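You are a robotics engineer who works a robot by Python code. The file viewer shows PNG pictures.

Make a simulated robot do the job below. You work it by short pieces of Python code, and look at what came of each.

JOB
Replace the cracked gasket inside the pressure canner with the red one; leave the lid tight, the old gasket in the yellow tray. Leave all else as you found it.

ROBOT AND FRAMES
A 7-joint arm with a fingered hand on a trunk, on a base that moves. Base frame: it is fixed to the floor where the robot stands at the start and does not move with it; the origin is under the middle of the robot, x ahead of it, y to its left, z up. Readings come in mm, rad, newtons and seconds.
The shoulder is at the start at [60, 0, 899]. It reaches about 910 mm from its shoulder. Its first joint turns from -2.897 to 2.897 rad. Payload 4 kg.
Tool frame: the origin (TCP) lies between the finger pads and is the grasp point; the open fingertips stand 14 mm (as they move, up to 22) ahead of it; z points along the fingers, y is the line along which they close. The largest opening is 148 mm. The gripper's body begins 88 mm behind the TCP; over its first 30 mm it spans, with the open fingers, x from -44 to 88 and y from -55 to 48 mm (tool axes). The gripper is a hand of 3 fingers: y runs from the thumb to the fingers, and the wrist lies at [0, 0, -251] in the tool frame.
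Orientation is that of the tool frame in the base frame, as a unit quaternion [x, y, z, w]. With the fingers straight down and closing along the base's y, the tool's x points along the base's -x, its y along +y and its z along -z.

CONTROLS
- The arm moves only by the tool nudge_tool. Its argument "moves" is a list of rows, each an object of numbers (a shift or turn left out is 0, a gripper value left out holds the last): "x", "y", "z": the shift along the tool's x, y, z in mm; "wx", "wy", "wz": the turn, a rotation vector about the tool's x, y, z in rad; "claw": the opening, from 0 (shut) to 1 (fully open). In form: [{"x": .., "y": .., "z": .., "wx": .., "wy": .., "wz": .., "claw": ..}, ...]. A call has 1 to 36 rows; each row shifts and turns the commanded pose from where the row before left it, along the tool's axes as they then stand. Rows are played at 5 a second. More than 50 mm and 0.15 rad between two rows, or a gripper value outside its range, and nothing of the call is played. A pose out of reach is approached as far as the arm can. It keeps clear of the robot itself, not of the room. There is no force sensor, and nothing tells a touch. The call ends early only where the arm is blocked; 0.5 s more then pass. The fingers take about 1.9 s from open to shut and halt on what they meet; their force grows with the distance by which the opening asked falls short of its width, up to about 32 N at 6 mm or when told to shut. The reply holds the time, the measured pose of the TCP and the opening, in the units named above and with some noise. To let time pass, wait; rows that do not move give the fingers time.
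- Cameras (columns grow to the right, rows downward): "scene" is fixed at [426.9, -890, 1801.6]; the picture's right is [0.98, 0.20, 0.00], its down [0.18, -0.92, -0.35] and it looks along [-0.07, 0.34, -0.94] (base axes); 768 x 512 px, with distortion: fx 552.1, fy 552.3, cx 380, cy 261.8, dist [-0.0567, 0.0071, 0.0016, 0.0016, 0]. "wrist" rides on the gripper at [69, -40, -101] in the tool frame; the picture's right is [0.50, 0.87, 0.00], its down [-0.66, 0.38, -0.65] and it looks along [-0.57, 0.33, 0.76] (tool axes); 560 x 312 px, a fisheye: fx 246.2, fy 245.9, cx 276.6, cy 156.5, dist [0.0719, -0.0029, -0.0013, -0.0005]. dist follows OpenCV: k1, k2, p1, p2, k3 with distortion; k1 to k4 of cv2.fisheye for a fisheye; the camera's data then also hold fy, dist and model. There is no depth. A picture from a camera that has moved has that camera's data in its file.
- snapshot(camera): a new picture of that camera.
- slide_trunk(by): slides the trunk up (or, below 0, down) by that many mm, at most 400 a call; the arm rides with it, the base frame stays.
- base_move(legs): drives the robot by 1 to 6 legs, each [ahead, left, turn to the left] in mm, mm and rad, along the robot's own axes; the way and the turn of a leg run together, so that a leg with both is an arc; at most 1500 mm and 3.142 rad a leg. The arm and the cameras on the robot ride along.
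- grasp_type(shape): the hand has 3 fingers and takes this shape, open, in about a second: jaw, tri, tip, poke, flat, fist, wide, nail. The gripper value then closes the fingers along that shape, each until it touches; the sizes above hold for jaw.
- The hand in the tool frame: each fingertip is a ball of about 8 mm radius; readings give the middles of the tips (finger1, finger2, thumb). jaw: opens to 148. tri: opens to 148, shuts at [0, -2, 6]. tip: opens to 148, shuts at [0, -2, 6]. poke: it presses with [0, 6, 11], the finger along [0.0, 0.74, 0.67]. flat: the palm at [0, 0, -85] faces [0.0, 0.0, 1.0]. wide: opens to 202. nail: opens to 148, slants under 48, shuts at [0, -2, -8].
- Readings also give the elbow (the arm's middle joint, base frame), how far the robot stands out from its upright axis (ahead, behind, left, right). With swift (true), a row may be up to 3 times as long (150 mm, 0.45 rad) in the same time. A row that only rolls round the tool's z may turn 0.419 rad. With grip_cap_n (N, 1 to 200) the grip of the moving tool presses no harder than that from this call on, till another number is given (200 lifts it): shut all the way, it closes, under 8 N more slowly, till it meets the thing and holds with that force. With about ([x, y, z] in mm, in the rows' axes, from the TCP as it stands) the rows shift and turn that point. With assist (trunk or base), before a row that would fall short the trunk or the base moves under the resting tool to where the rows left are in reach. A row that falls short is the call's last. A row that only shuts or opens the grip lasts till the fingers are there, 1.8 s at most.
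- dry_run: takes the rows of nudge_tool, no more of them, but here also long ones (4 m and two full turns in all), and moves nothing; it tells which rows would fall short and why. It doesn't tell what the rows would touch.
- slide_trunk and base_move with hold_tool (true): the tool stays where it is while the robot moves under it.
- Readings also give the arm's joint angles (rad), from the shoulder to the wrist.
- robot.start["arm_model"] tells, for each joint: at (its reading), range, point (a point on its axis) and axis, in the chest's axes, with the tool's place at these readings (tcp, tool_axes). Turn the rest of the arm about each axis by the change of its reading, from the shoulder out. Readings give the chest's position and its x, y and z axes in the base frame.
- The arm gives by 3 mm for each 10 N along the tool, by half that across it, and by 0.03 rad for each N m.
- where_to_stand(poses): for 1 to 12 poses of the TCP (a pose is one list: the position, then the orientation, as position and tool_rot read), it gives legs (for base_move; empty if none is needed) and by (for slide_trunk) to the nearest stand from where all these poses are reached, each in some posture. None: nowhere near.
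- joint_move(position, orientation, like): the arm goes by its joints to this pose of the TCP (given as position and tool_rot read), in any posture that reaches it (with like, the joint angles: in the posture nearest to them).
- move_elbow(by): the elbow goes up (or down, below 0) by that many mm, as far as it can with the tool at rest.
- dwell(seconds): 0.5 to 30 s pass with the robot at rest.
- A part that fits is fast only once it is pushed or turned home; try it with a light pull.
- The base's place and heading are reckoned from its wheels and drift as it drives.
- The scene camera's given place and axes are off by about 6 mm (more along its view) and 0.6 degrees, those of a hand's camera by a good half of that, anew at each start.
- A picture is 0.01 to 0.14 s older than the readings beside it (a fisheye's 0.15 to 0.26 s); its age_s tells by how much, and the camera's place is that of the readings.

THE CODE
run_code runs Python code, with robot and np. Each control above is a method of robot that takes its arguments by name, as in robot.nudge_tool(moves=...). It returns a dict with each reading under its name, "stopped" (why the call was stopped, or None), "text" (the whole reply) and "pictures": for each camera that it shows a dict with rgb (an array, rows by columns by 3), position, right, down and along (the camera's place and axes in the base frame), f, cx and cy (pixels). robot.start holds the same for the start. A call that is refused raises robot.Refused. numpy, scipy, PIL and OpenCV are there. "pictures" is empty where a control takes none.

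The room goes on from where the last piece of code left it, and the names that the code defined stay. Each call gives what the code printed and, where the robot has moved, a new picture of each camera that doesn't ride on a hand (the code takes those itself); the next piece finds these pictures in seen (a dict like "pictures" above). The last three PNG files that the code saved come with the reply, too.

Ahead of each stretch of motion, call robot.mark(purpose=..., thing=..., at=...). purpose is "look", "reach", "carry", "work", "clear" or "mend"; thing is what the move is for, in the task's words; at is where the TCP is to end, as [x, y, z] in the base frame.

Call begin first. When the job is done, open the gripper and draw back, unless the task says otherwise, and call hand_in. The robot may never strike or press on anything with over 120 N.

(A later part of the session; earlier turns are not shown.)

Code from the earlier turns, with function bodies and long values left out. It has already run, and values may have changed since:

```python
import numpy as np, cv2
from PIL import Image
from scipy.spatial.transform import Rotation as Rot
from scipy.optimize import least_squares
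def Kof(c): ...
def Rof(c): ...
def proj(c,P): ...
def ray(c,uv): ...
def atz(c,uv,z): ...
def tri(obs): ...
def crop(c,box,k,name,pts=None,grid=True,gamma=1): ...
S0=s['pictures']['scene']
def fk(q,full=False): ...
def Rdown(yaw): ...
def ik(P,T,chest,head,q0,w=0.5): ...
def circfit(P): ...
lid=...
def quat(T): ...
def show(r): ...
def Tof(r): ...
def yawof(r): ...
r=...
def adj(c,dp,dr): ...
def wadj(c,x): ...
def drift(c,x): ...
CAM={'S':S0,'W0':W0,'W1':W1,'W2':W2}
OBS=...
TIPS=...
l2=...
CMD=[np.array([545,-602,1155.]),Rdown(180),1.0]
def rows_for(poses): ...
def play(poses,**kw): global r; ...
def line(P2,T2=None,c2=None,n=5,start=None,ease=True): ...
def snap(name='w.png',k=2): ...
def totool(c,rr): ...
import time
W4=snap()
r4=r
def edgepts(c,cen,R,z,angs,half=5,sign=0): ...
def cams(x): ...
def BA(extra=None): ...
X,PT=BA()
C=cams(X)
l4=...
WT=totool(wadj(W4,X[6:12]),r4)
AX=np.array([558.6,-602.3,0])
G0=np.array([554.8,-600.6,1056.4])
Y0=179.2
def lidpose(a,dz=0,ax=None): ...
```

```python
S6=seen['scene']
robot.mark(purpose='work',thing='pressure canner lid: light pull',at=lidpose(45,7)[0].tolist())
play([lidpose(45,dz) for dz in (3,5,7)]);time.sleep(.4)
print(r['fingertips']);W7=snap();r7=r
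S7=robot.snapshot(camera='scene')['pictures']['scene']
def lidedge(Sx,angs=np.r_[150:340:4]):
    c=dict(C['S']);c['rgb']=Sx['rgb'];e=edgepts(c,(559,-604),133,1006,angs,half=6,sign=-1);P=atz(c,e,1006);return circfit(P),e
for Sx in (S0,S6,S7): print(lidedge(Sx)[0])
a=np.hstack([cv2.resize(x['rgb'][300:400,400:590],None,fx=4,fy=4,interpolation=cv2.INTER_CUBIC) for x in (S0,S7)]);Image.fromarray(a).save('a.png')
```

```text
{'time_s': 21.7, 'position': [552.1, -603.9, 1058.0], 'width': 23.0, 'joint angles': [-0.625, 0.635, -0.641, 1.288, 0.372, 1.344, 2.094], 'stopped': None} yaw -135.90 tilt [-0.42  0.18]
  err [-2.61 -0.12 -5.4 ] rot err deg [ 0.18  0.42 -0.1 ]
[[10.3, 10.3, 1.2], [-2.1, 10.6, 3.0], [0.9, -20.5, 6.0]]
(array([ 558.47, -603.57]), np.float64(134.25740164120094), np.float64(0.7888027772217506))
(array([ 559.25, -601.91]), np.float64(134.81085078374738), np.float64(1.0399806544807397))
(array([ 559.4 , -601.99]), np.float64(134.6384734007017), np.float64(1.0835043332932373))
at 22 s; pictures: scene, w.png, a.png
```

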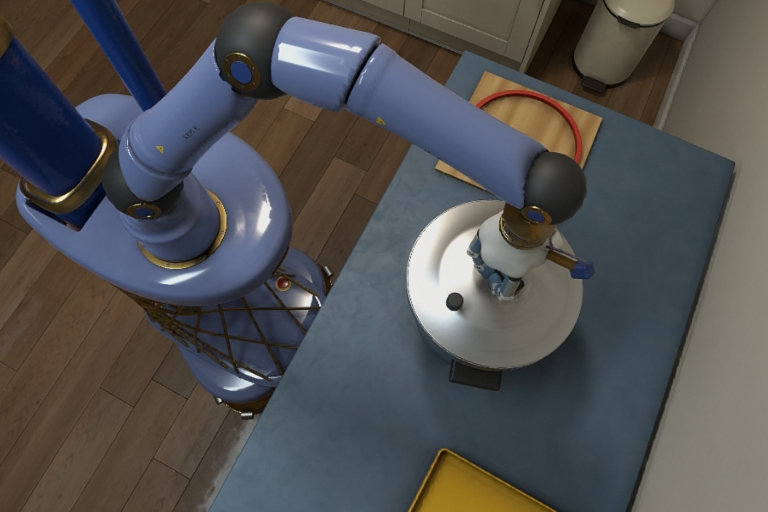

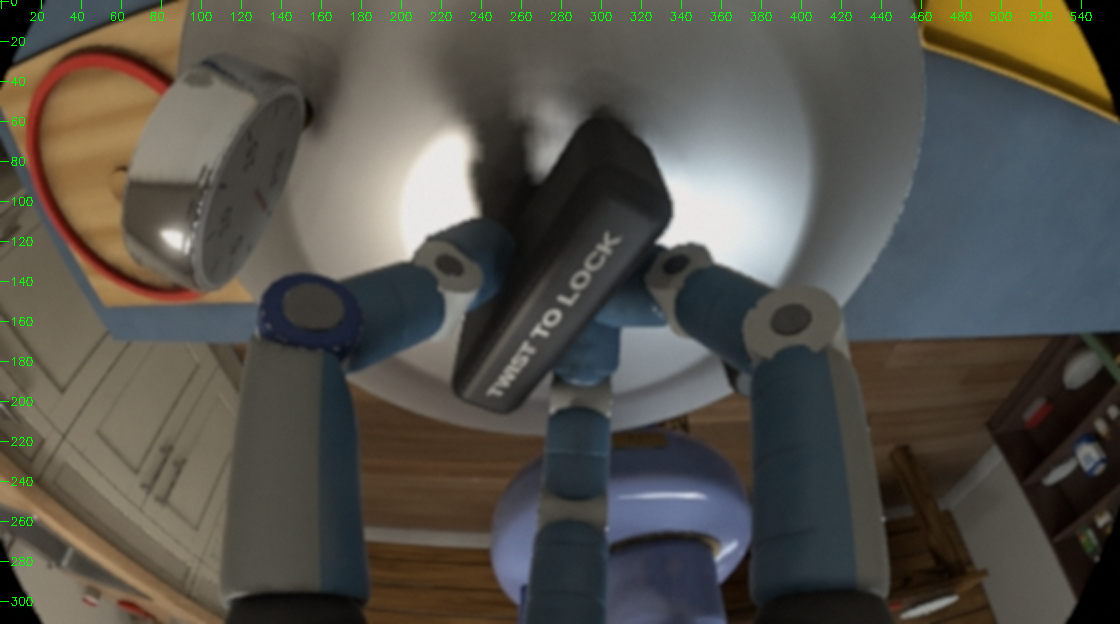

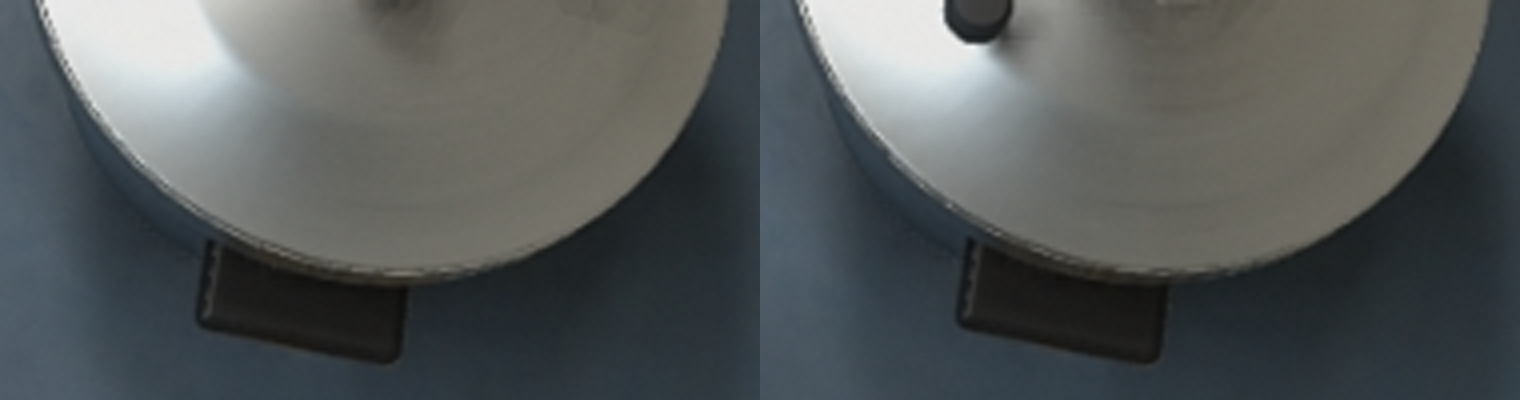

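```python
G0=AX+Rot.from_euler('z',-45,degrees=True).apply(np.array([552.2,-603.9,1056.4])-AX)
robot.mark(purpose='work',thing='pressure canner lid: twist open',at=lidpose(100,8)[0].tolist())
play([lidpose(a,7+(a-45)/55) for a in (48,54,62,70,78,86,93,98,100)]);time.sleep(.3)
print(r['fingertips']);W8=snap();r8=r
S8=robot.snapshot(camera='scene')['pictures']['scene'];print(lidedge(S8)[0])
```

```text
{'time_s': 23.8, 'position': [555.0, -610.0, 1061.1], 'width': 23.0, 'joint angles': [-0.494, 0.602, -0.436, 1.267, 0.246, 1.328, 1.211], 'stopped': None} yaw -81.05 tilt [-0.22 -0.13]
  err [-1.24 -1.54 -3.3 ] rot err deg [-0.13  0.22 -0.25]
[[12.1, 8.8, 1.1], [-0.3, 9.5, 2.7], [-0.4, -21.9, 6.0]]
(array([ 560.05, -600.59]), np.float64(135.33723762682627), np.float64(1.1644903005396816))
at 24 s; pictures: scene, w.png
```

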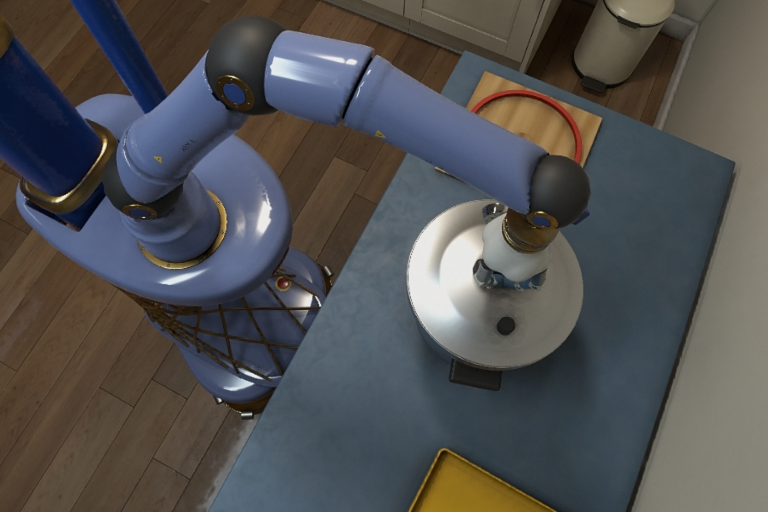

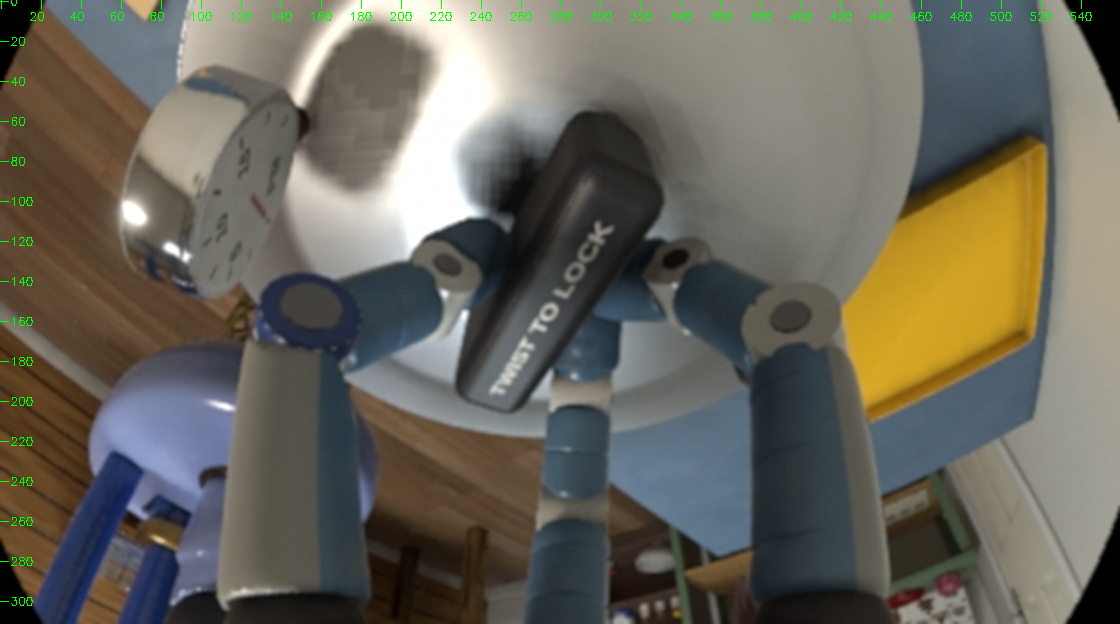

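```python
robot.mark(purpose='work',thing='pressure canner lid: lift off',at=lidpose(100,12)[0].tolist())
play([lidpose(100,dz) for dz in (10,12)]);time.sleep(.3)
print(r['fingertips']);W9=snap();r9=r
S9=robot.snapshot(camera='scene')['pictures']['scene'];print(lidedge(S9)[0])
```

```text
{'time_s': 24.7, 'position': [557.9, -607.1, 1063.8], 'width': 23.2, 'joint angles': [-0.492, 0.604, -0.435, 1.251, 0.248, 1.34, 1.213], 'stopped': None} yaw -81.05 tilt [-0.23 -0.02]
  err [ 1.66  1.36 -4.6 ] rot err deg [-0.02  0.23 -0.25]
[[14.4, 7.2, 1.8], [1.6, 7.9, 1.9], [-0.1, -23.2, 6.0]]
(array([ 562.1, -597.1]), np.float64(134.7173842212432), np.float64(0.7322102460686053))
at 25 s; pictures: scene, w.png
```

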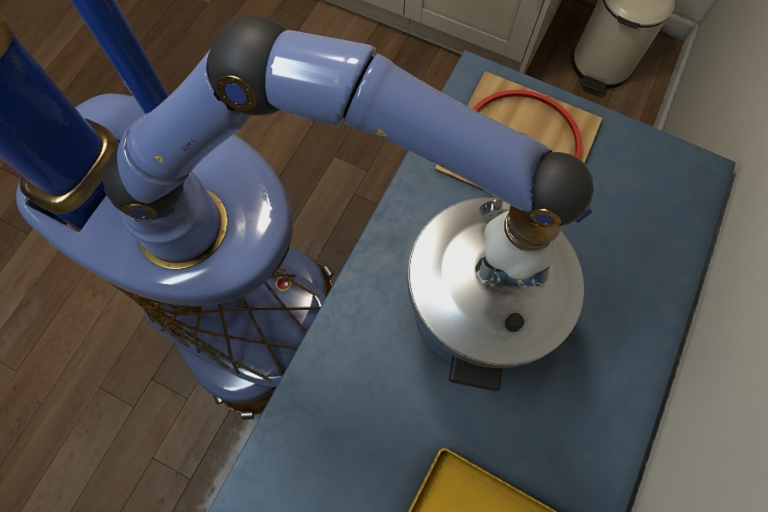

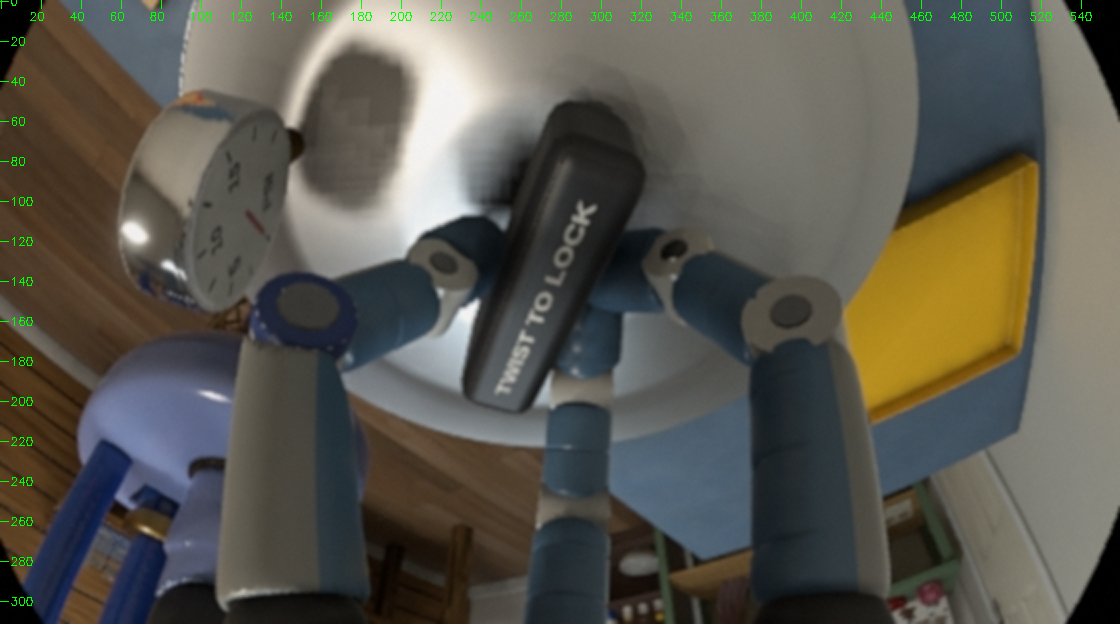

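```python
time.sleep(1.0)
W10=snap();S10=robot.snapshot(camera='scene')['pictures']['scene'];print(lidedge(S10)[0], W10['position'],W9['position'])
d=np.abs(W10['rgb'].astype(int)-W9['rgb']).sum(2);print(d.mean())
crop(W10,(50,0,470,240),3,'a.png')
crop(S10,(400,190,600,400),5,'b.png')
```

```text
(array([ 562.12, -597.11]), np.float64(134.72164973930222), np.float64(0.7345529481814543)) [ 619.3 -557.4 1165.1] [ 619.3 -557.4 1165.1]
11.374181547619047
at 25 s; pictures: w.png, a.png, b.png
```

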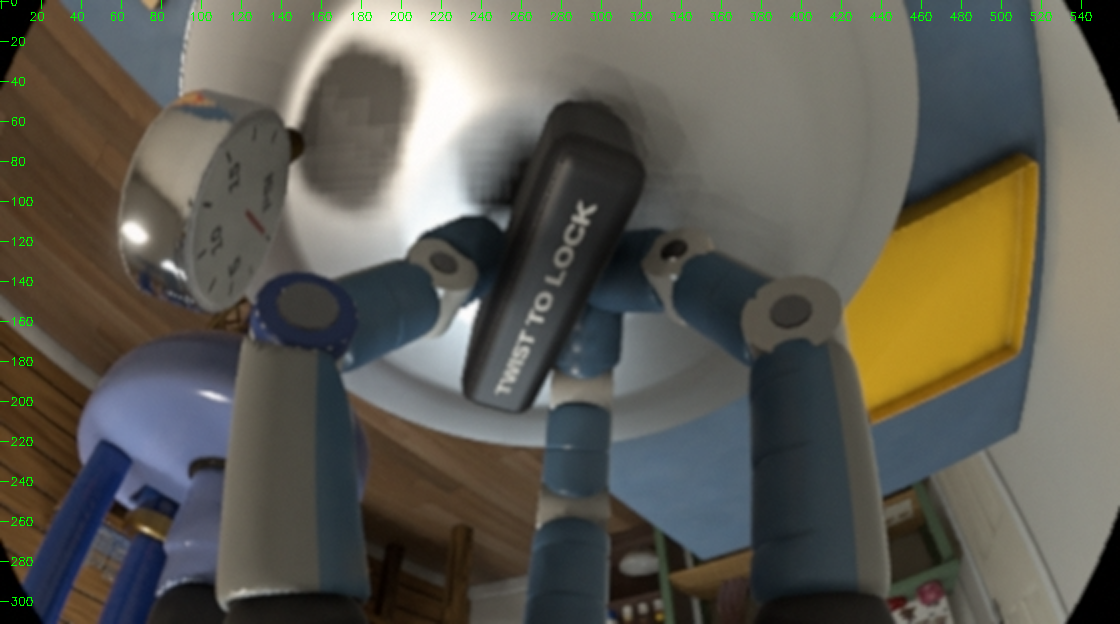

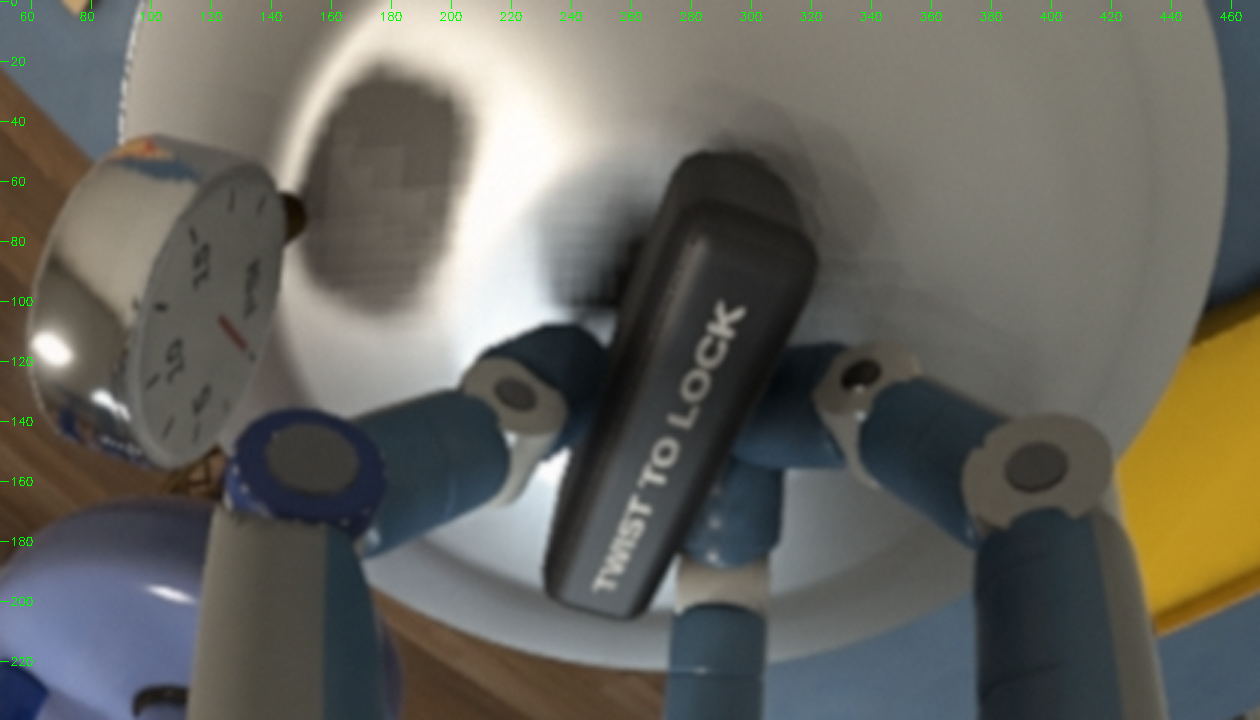

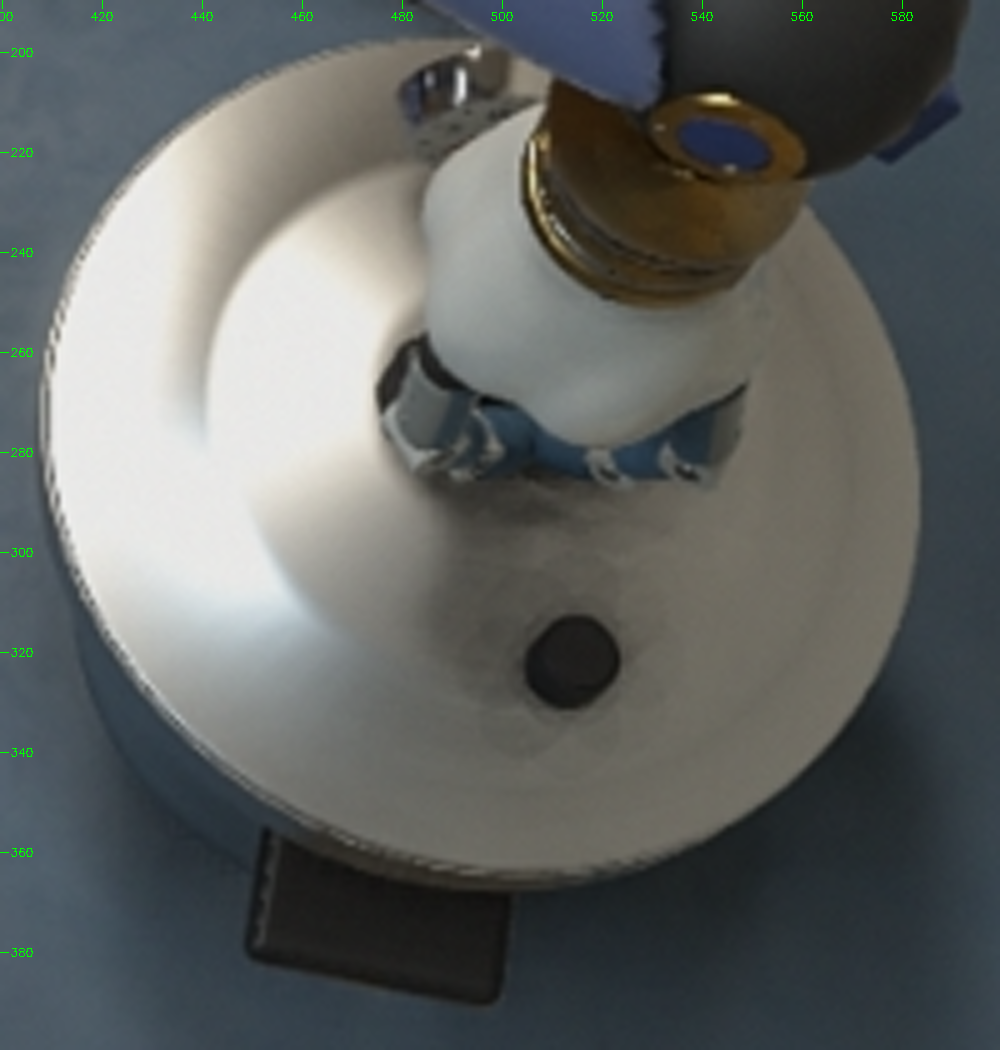

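```python
SC=C['S']
E=atz(SC,[(464.5,50),(380,199),(300,345),(209,511)],810);print(E)
ed=(E[0]-E[-1])[:2];ed/=np.linalg.norm(ed);en=np.array([ed[1],-ed[0]]);print(ed,en)
TR=atz(C['W1'],[(263,200),(192,169.5),(169.5,212.5),(231,233.5)],825);print(TR,TR.mean(0))
print('pot handle',atz(SC,[(449,381),(499,390)],950))
for p_ in [(365,-860),(380,-870),(385,-880)]:
    p_=np.array(p_);td=(TR[1]-TR[0])[:2];td/=np.linalg.norm(td)
    print(p_,'edge',(p_-E[-1,:2])@en,'pot',np.linalg.norm(p_-AX[:2]),'tray',np.cross(td,p_-TR[0,:2]))
WT=totool(wadj(W4,X[6:12]),r4)
print(WT['position'])
for nm,uv in (('W4',[(250.5,194.5),(306.5,120)]),('W10',[(251,193.5),(292.5,104)])):
    tk=atz(WT,uv,-9.3);print(nm,tk,tk.mean(0),np.degrees(np.arctan2(*(tk[1]-tk[0])[1::-1])))
l10=np.array([(97,3),(91,25),(89,45),(185,198),(220,215),(255,222),(310,221),(350,211),(425,148),(443,118),(454,85),(458.5,50),(456,20)])
print(circfit(atz(WT,l4,49)),circfit(atz(WT,l10,49)))
```

```text
[[  457.02    -9.08   810.  ]
 [  343.61  -410.51   810.  ]
 [  257.91  -726.72   810.  ]
 [  174.69 -1029.34   810.  ]]
[0.27 0.96] [ 0.96 -0.27]
[[  547.94  -850.73   825.  ]
 [  455.66 -1123.23   825.  ]
 [  746.79 -1220.39   825.  ]
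 [  824.69  -940.06   825.  ]] [  643.77 -1033.6    825.  ]
pot handle [[ 519.52 -758.95  950.  ]
 [ 596.59 -757.71  950.  ]]
[ 365 -860] edge 138.25749826847866 pot 322.3201048647137 tray -170.29788556210357
[ 380 -870] edge 155.38123337821278 pot 321.80933796271364 tray -152.88297842917973
[ 385 -880] edge 162.86719200282357 pot 327.4969465506511 tray -144.9397454769447
[ 71.8  -43.17 -99.25]
W4 [[-26.36  -2.76  -9.3 ]
 [ 29.63  -3.57  -9.3 ]] [ 1.64 -3.17 -9.3 ] -0.8318872838644797
W10 [[-25.44  -2.9   -9.3 ]
 [ 33.14 -12.95  -9.3 ]] [ 3.85 -7.93 -9.3 ] -9.739785811217915
(array([ 2.49, -3.75]), np.float64(131.58253191539268), np.float64(1.7310949205915502)) (array([-1.82, -2.6 ]), np.float64(135.4602316074454), np.float64(2.37720837042661))
at 25 s; pictures: none, as the robot has not moved
```

```python
robot.mark(purpose='carry',thing='pressure canner lid',at=[372,-872,885])
P0=CMD[0].copy()
ps=[(P0+d,CMD[1],None) for d in np.array([(0,0,3),(0,0,9),(0,0,17),(0,0,27),(0,0,38),(0,0,48),(-2,-3,56),(-5,-8,60)])]
play(ps);print(r['fingertips']);W11=snap();r11=r
S11=robot.snapshot(camera='scene')['pictures']['scene'];crop(S11,(400,170,610,400),5,'b.png')
```

```text
{'time_s': 27.2, 'position': [551.1, -616.3, 1127.3], 'width': 23.2, 'joint angles': [-0.463, 0.571, -0.442, 1.107, 0.232, 1.515, 1.215], 'stopped': None} yaw -81.05 tilt [-0.23 -0.02]
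  err [-0.14  0.16 -1.1 ] rot err deg [-0.02  0.23 -0.25]
[[13.1, 6.7, 0.6], [1.3, 7.7, 3.4], [-0.1, -23.2, 6.0]]
at 27 s; pictures: scene, w.png, b.png
```

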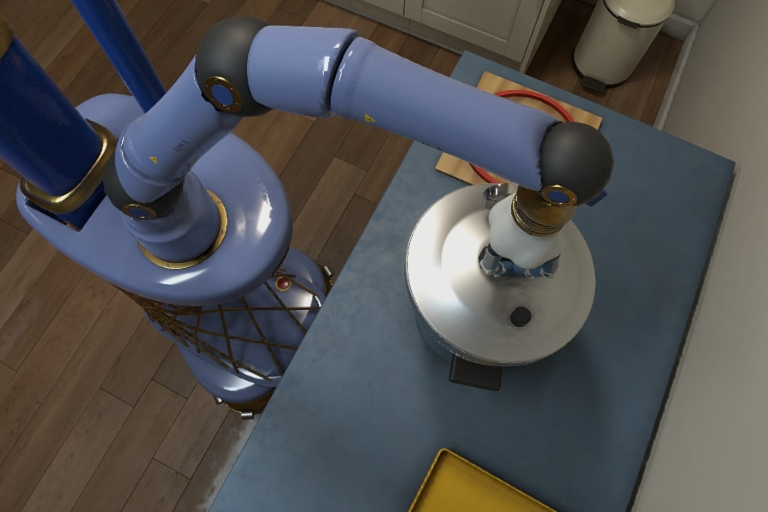

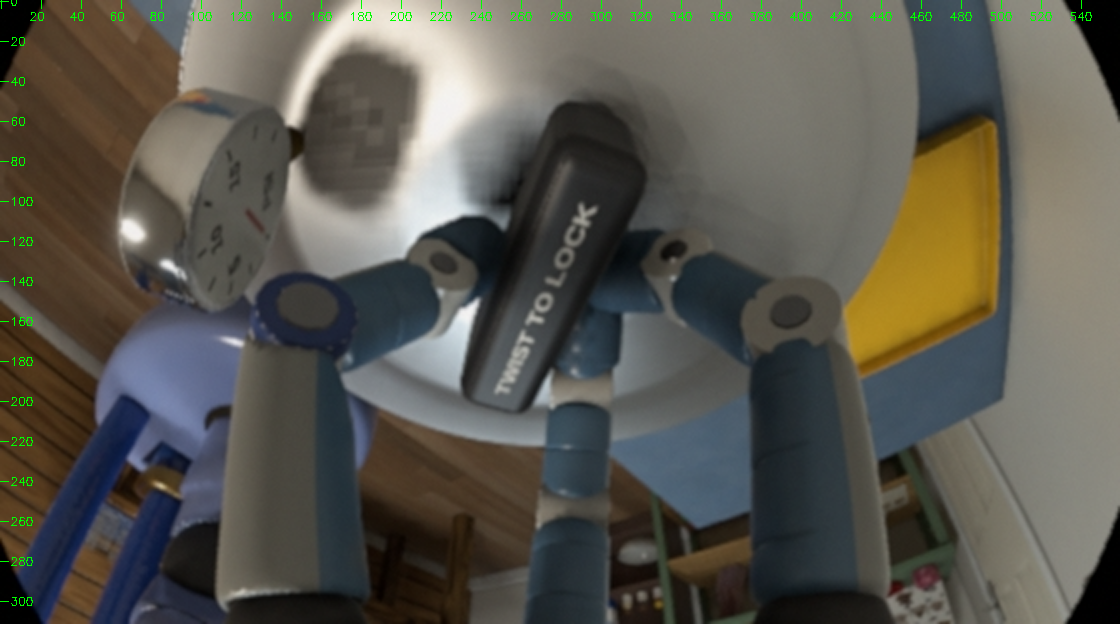

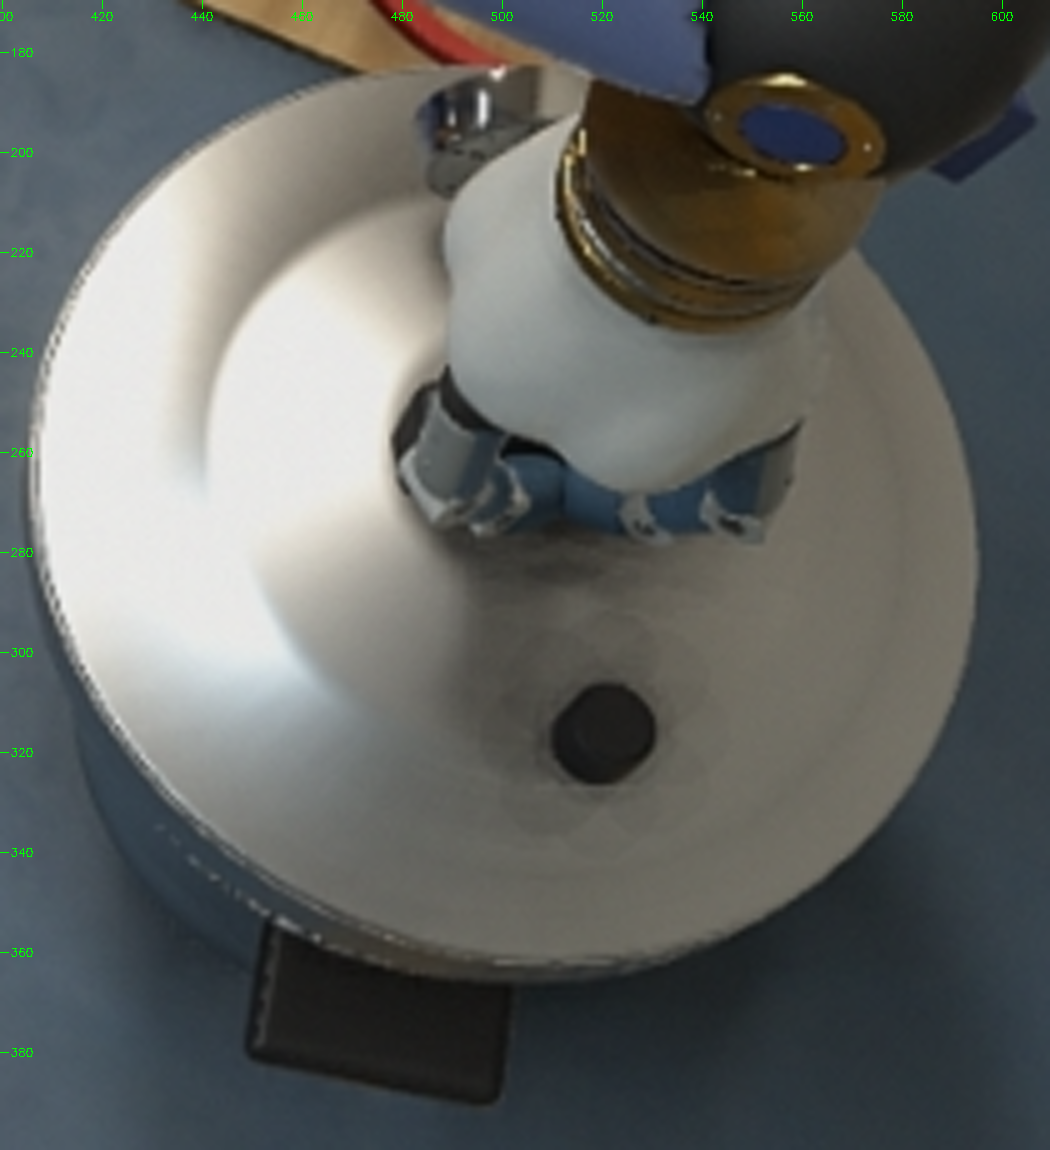

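```python
from scipy.interpolate import PchipInterpolator, CubicSpline
def smooth(way,n,T2=None,c2=None,trange=(0,1),crange=(0,1),rnd=25):
    # polyline through way with rounded corners, eased speed
    P,T,c=CMD;W=np.array([P]+[np.array(w,float) for w in way]);L=np.r_[0,np.cumsum(np.linalg.norm(np.diff(W,axis=0),axis=1))]
    ss=np.linspace(0,L[-1],int(L[-1])+2);Q=np.array([np.interp(ss,L,W[:,k]) for k in range(3)]).T
    k=int(min(rnd,len(Q)//3))
    if k>0:
        Qe=np.r_[2*Q[0]-Q[k:0:-1],Q,2*Q[-1]-Q[-2:-k-2:-1]];ker=np.ones(2*k+1)/(2*k+1)
        Q=np.array([np.convolve(Qe[:,j],ker,'valid') for j in range(3)]).T
    T2=T if T2 is None else T2
    w=T2 if np.ndim(T2)==1 else Rot.from_matrix(T2@T.T).as_rotvec();out=[]
    e=lambda t:0.25*t+0.75*(3*t*t-2*t**3)
    for i in range(1,n+1):
        t=i/n;s_=e(t)*L[-1];p_=np.array([np.interp(s_,ss,Q[:,j]) for j in range(3)])
        tt=np.clip((t-trange[0])/(trange[1]-trange[0]),0,1);tt=0.6*tt+0.4*(3*tt*tt-2*tt**3);tc=np.clip((t-crange[0])/(crange[1]-crange[0]),0,1)
        out.append((p_,Rot.from_rotvec(np.array(w)*tt).as_matrix()@T,None if c2 is None else c+(c2-c)*tc))
    return out
sk=[tri([(C['W0'],(45,v))]+[(dict(C['W0'],position=np.array([0,0,0.])),(45,v))]) for v in ()]
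def cylz(c,uv,cen,R):
    d=ray(c,uv)[0];o=c['position'][:2]-cen;a=d[:2]@d[:2];b=2*o@d[:2];cc=o@o-R*R;t=(-b-np.sqrt(b*b-4*a*cc))/2/a;return c['position']+t*d
print([cylz(C['W0'],uv,np.array([559,-603]),134) for uv in [(62,196.5),(62,185),(75,203),(75,190)]])
ps=smooth([(372,-872,1125),(372,-872,905)],24,rnd=35)
print(np.array([np.r_[p_[0],np.linalg.norm(p_[0][:2]-AX[:2])] for p_ in ps])[9:18])
play(ps);print(r['fingertips']);W12=snap();r12=r
```

```text
[array([ 426.79, -624.84, 1004.14]), array([ 430.14, -639.76,  980.69]), array([ 425.19, -595.78, 1005.76]), array([ 425.17, -609.67,  981.32])]
[[ 433.2  -784.74 1126.16  221.38]
 [ 415.93 -809.37 1125.83  251.46]
 [ 398.46 -834.28 1125.5   281.89]
 [ 382.57 -856.93 1122.44  309.55]
 [ 373.79 -869.45 1107.48  324.85]
 [ 372.   -872.   1081.17  327.96]
 [ 372.   -872.   1052.82  327.96]
 [ 372.   -872.   1025.85  327.96]
 [ 372.   -872.   1000.62  327.96]]
{'time_s': 32.5, 'position': [370.7, -873.0, 903.8], 'width': 23.3, 'joint angles': [0.031, 0.599, -0.497, 1.847, 0.384, 0.796, 0.415], 'stopped': None} yaw -81.05 tilt [-0.24  0.1 ]
  err [-1.3 -1.  -1.2] rot err deg [ 0.1   0.24 -0.25]
[[12.9, 6.7, 2.1], [1.3, 7.7, 3.4], [-0.3, -22.0, 6.2]]
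at 33 s; pictures: scene, w.png
```

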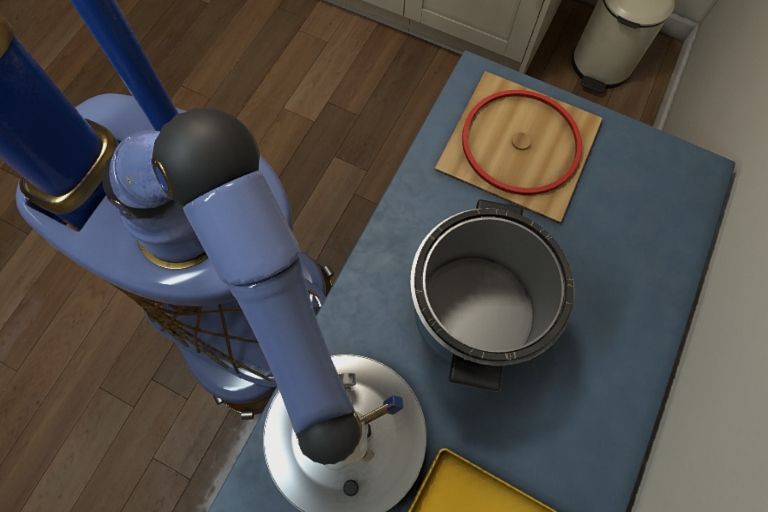

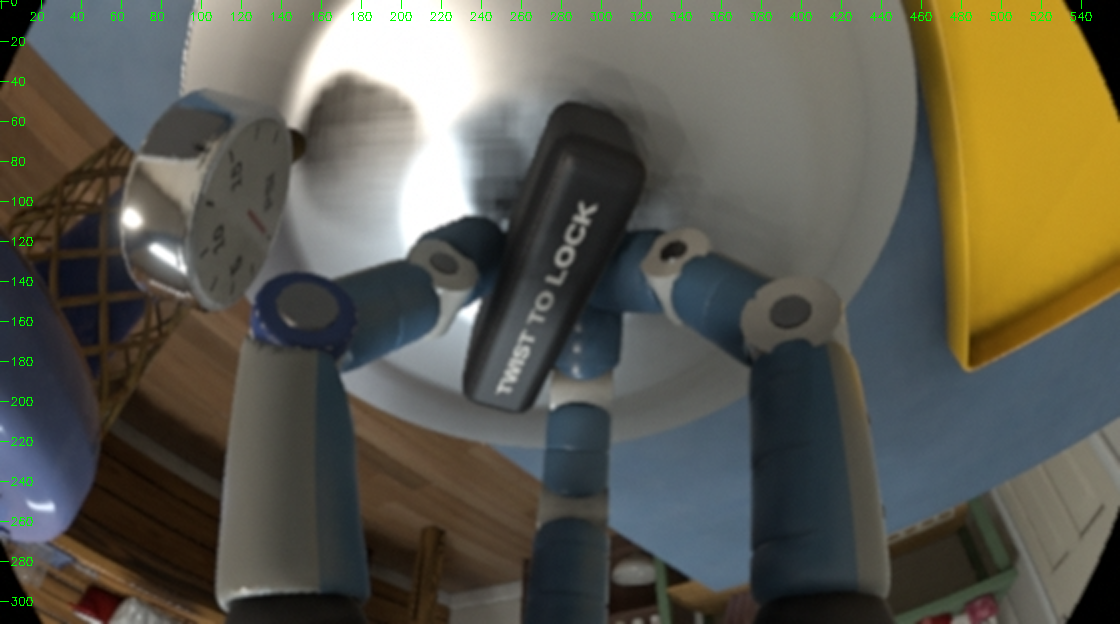

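```python
S12=seen['scene']
play([(np.array([372,-872,z]),CMD[1],None) for z in (899,893,889,886)])
W13=snap()
crop(S12,(400,185,590,395),6,'a.png',gamma=.7)
```

```text
{'time_s': 33.5, 'position': [371.9, -872.5, 892.8], 'width': 23.6, 'joint angles': [0.047, 0.616, -0.48, 1.857, 0.403, 0.764, 0.398], 'stopped': None} yaw -81.05 tilt [0.22 0.13]
  err [-0.1 -0.5  6.8] rot err deg [ 0.13 -0.22 -0.25]
at 34 s; pictures: scene, w.png, a.png
```

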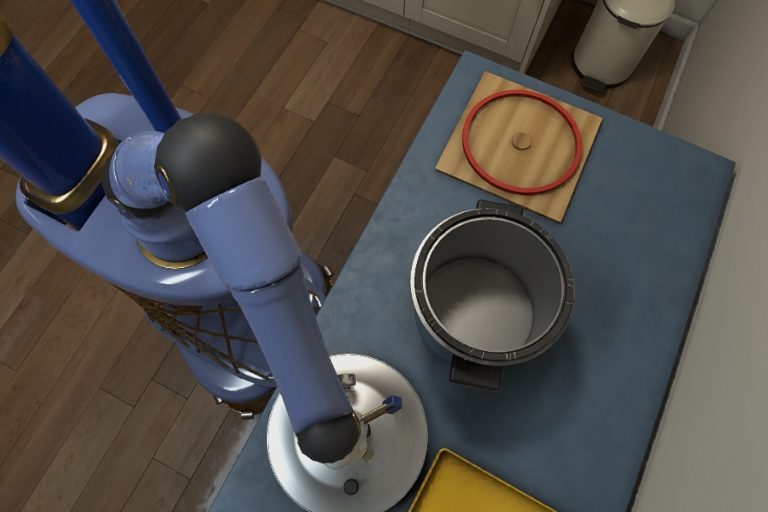

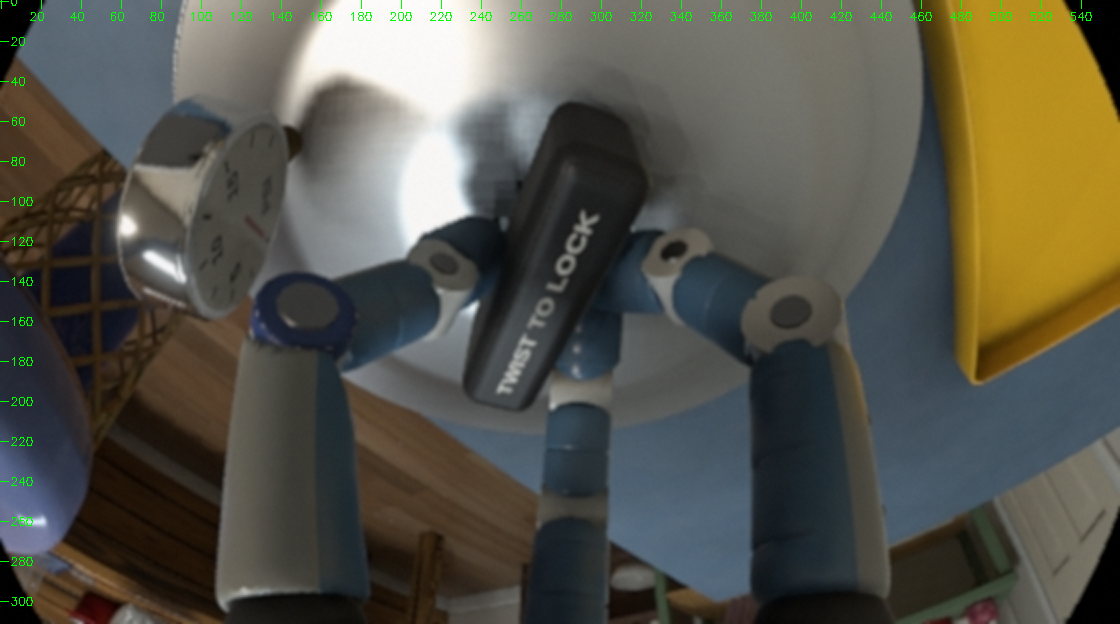

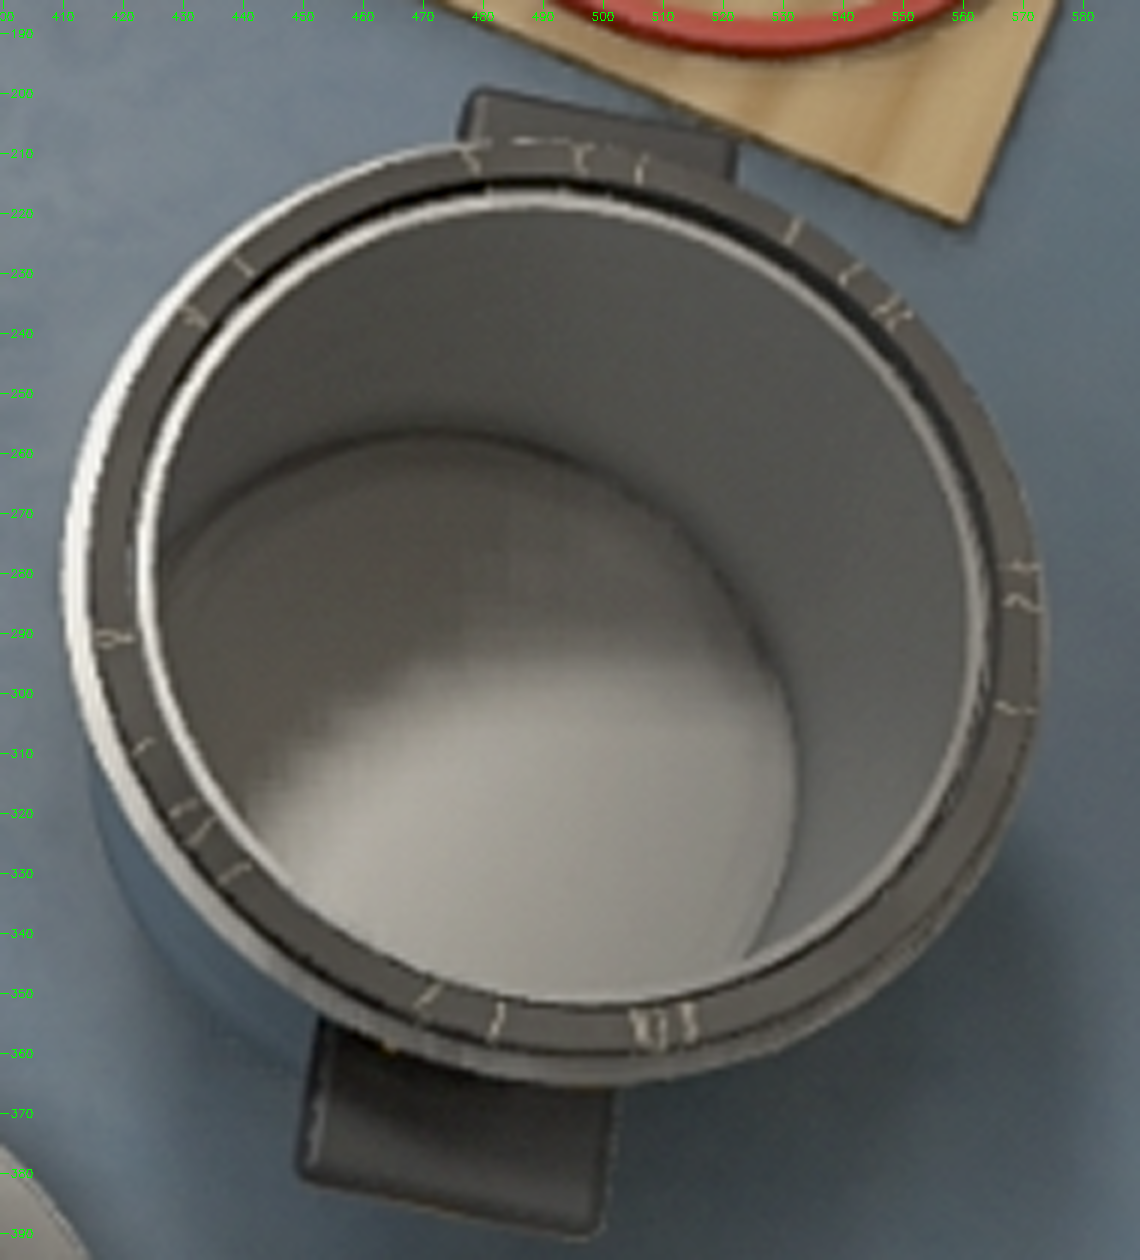

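```python
from scipy.ndimage import map_coordinates
def avgsnap(cam,n=6):
    cs=[robot.snapshot(camera=cam)['pictures'][cam] for _ in range(n)];o=dict(cs[-1]);o['rgb']=np.mean([c['rgb'] for c in cs],0).round().astype(np.uint8);return o
S13=avgsnap('scene');SC=dict(C['S']);SC['rgb']=S13['rgb']
def polar(c,cen,z,r0,r1,a0=0,a1=360,k=8,ka=4,gamma=.7):
    rr=np.arange(r0,r1,1/k);aa=np.radians(np.arange(a0,a1,1/ka));A,R=np.meshgrid(aa,rr)
    uv=proj(c,np.c_[cen[0]+(R*np.cos(A)).ravel(),cen[1]+(R*np.sin(A)).ravel(),np.full(A.size,z)])
    im=cv2.remap(c['rgb'],uv[:,0].reshape(A.shape).astype(np.float32),uv[:,1].reshape(A.shape).astype(np.float32),cv2.INTER_CUBIC)
    im=(255*(im/255.)**gamma).astype(np.uint8)
    for x in range(int(np.ceil(r0/5))*5,int(r1),5):
        y=int((x-r0)*k)
        for xx in range(0,im.shape[1],30*ka): cv2.line(im,(xx,y),(xx+6,y),(0,255,0),1)
        cv2.putText(im,str(x),(8,y+4),0,.38,(0,255,0),1)
    for a in range(a0,a1,30): cv2.putText(im,str(a),((a-a0)*ka,10),0,.38,(255,255,0),1)
    return im
Image.fromarray(np.vstack([polar(SC,(558.6,-603),1003,98,136,k=10),polar(SC,(604,-229),832,98,136,k=10)])).save('a.png')
```

```text
at 34 s; pictures: a.png
```

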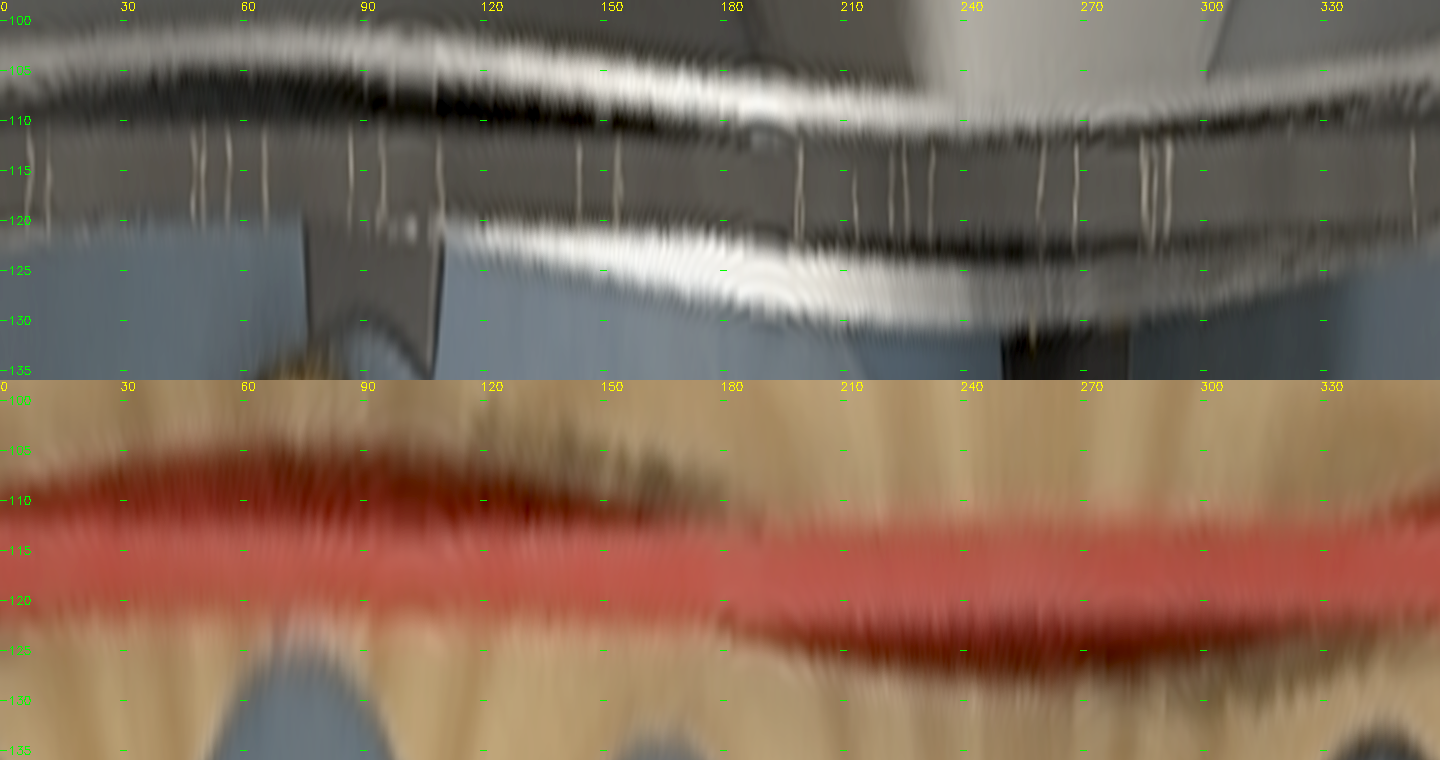

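```python
LIDCMD=[CMD[0].copy(),CMD[1].copy()];r13=r
robot.mark(purpose='clear',thing='pressure canner lid',at=[372,-872,940])
Pn=np.array([372,-872,892.5])
play([(np.array([372,-872,890.]),CMD[1],None),(Pn,CMD[1],None),(Pn,CMD[1],0.42)])
W14=snap('a.png');r14=r
PC=np.array([558.6,-603.]);YG=-10
def grip_at(cen,yaw,z,rad=111.5): 
    a=np.radians(yaw);return np.array([cen[0]-rad*np.cos(a),cen[1]-rad*np.sin(a),z])
g=grip_at(PC,YG,1055)
robot.mark(purpose='reach',thing='cracked gasket',at=grip_at(PC,YG,1006).tolist())
ps=smooth([(372,-872,975),(400,-740,1065),g+[0,0,12],g],18,Rdown(YG),0.30,trange=(.22,.95),crange=(.4,.8),rnd=30)
print(np.array([p_[0] for p_ in ps]))
play(ps);print(r['fingertips']);time.sleep(.3);W15=snap();r15=r
```

```text
{'time_s': 35.5, 'position': [372.6, -871.8, 891.7], 'width': 63.2, 'joint angles': [0.04, 0.618, -0.482, 1.857, 0.398, 0.768, 0.405], 'stopped': None} yaw -81.05 tilt [-0.13  0.22]
  err [ 0.6  0.2 -0.8] rot err deg [ 0.22  0.13 -0.25]
[[ 372.   -872.    901.15]
 [ 372.   -872.    915.  ]
 [ 372.   -872.    933.38]
 [ 372.18 -871.17  955.21]
 [ 373.9  -863.03  976.28]
 [ 377.92 -844.08  994.04]
 [ 383.11 -819.61 1010.72]
 [ 388.53 -794.08 1028.12]
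 [ 394.05 -768.03 1045.89]
 [ 400.39 -741.07 1060.15]
 [ 408.62 -712.38 1065.34]
 [ 417.58 -683.68 1065.72]
 [ 425.95 -656.84 1066.06]
 [ 433.55 -632.47 1066.38]
 [ 440.18 -611.23 1066.63]
 [ 444.69 -596.78 1063.56]
 [ 447.23 -588.64 1058.34]
 [ 448.79 -583.64 1055.  ]]
{'time_s': 39.3, 'position': [448.0, -583.8, 1055.6], 'width': 44.9, 'joint angles': [-0.433, 0.257, -0.188, 1.773, 0.054, 1.121, 0.133], 'stopped': None} yaw -10.14 tilt [-0.23  0.1 ]
  err [-0.79 -0.16  0.6 ] rot err deg [ 0.1   0.24 -0.14]
[[26.3, 15.7, 4.9], [-25.2, 14.5, 6.1], [0.5, -31.7, 6.1]]
at 39 s; pictures: scene, a.png, w.png
```

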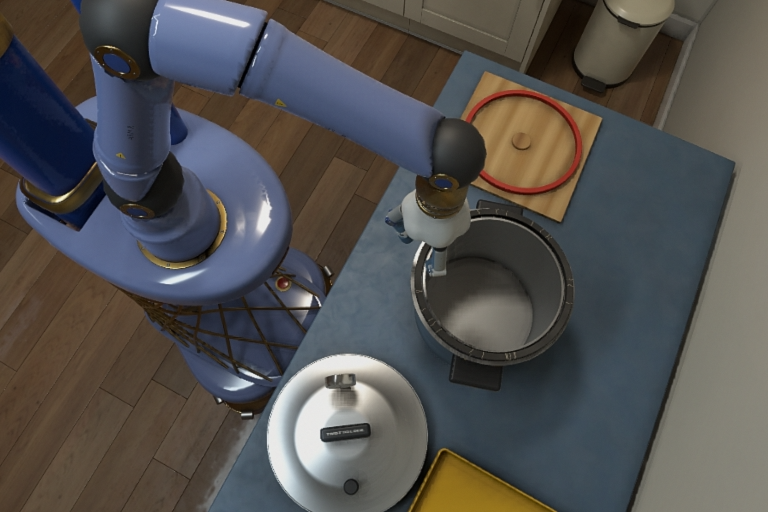

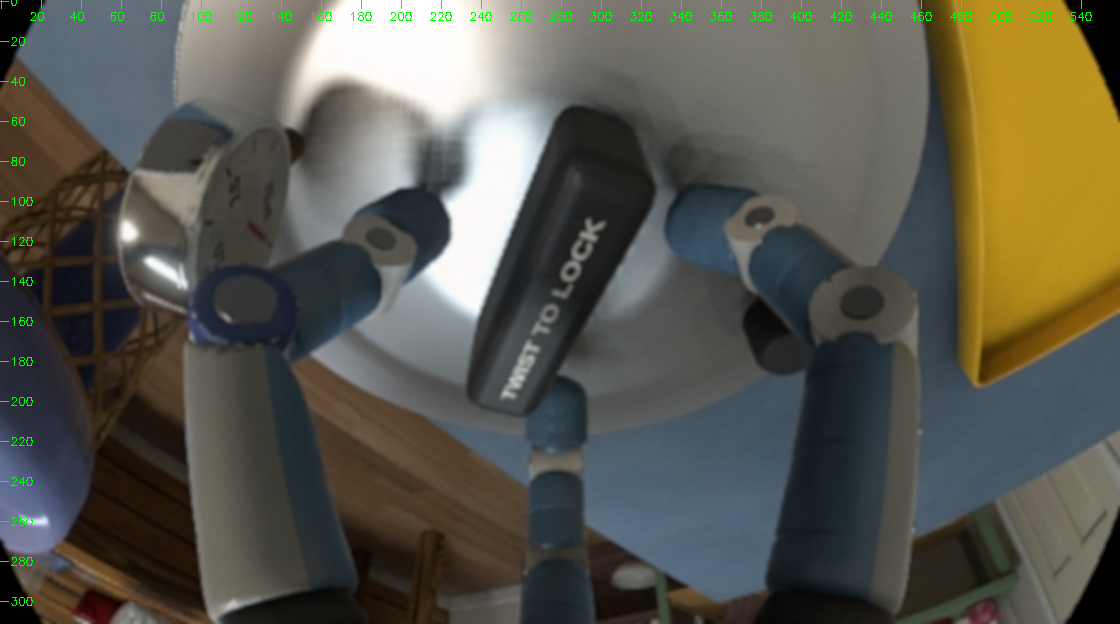

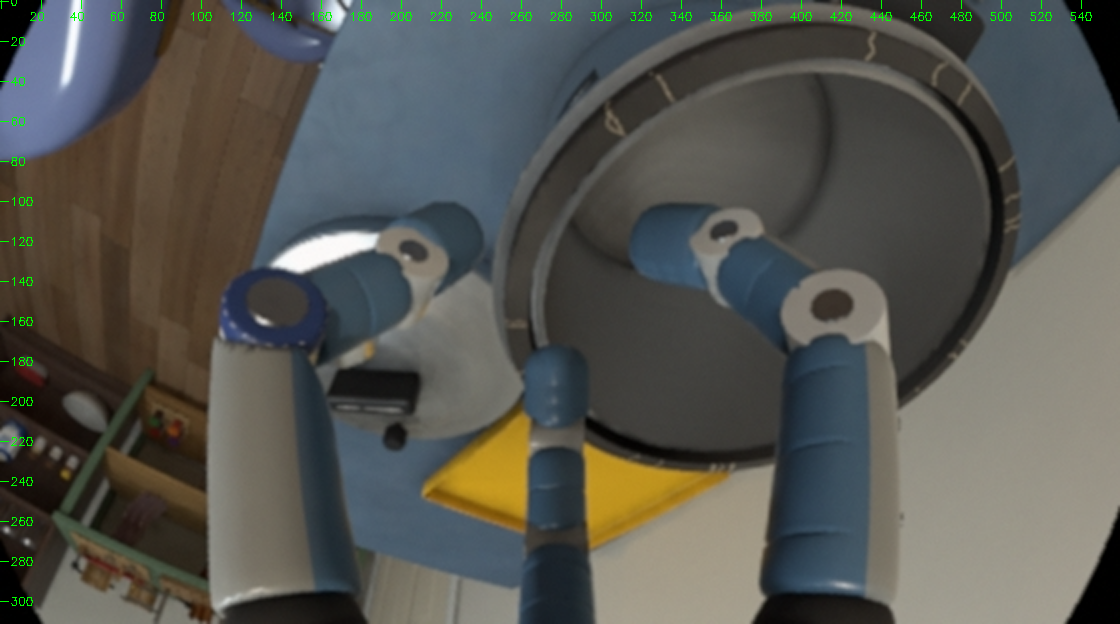

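```python
W15=avgsnap('wrist');W15a=wadj(W15,X[6:12])
Image.fromarray(np.vstack([polar(SC,PC,1003,98,136,k=10),polar(W15a,PC,1003,92,136,k=10)])).save('a.png')
crop(W15,(235,0,520,245),5,'b.png',gamma=.7)
```

```text
at 39 s; pictures: a.png, b.png
```

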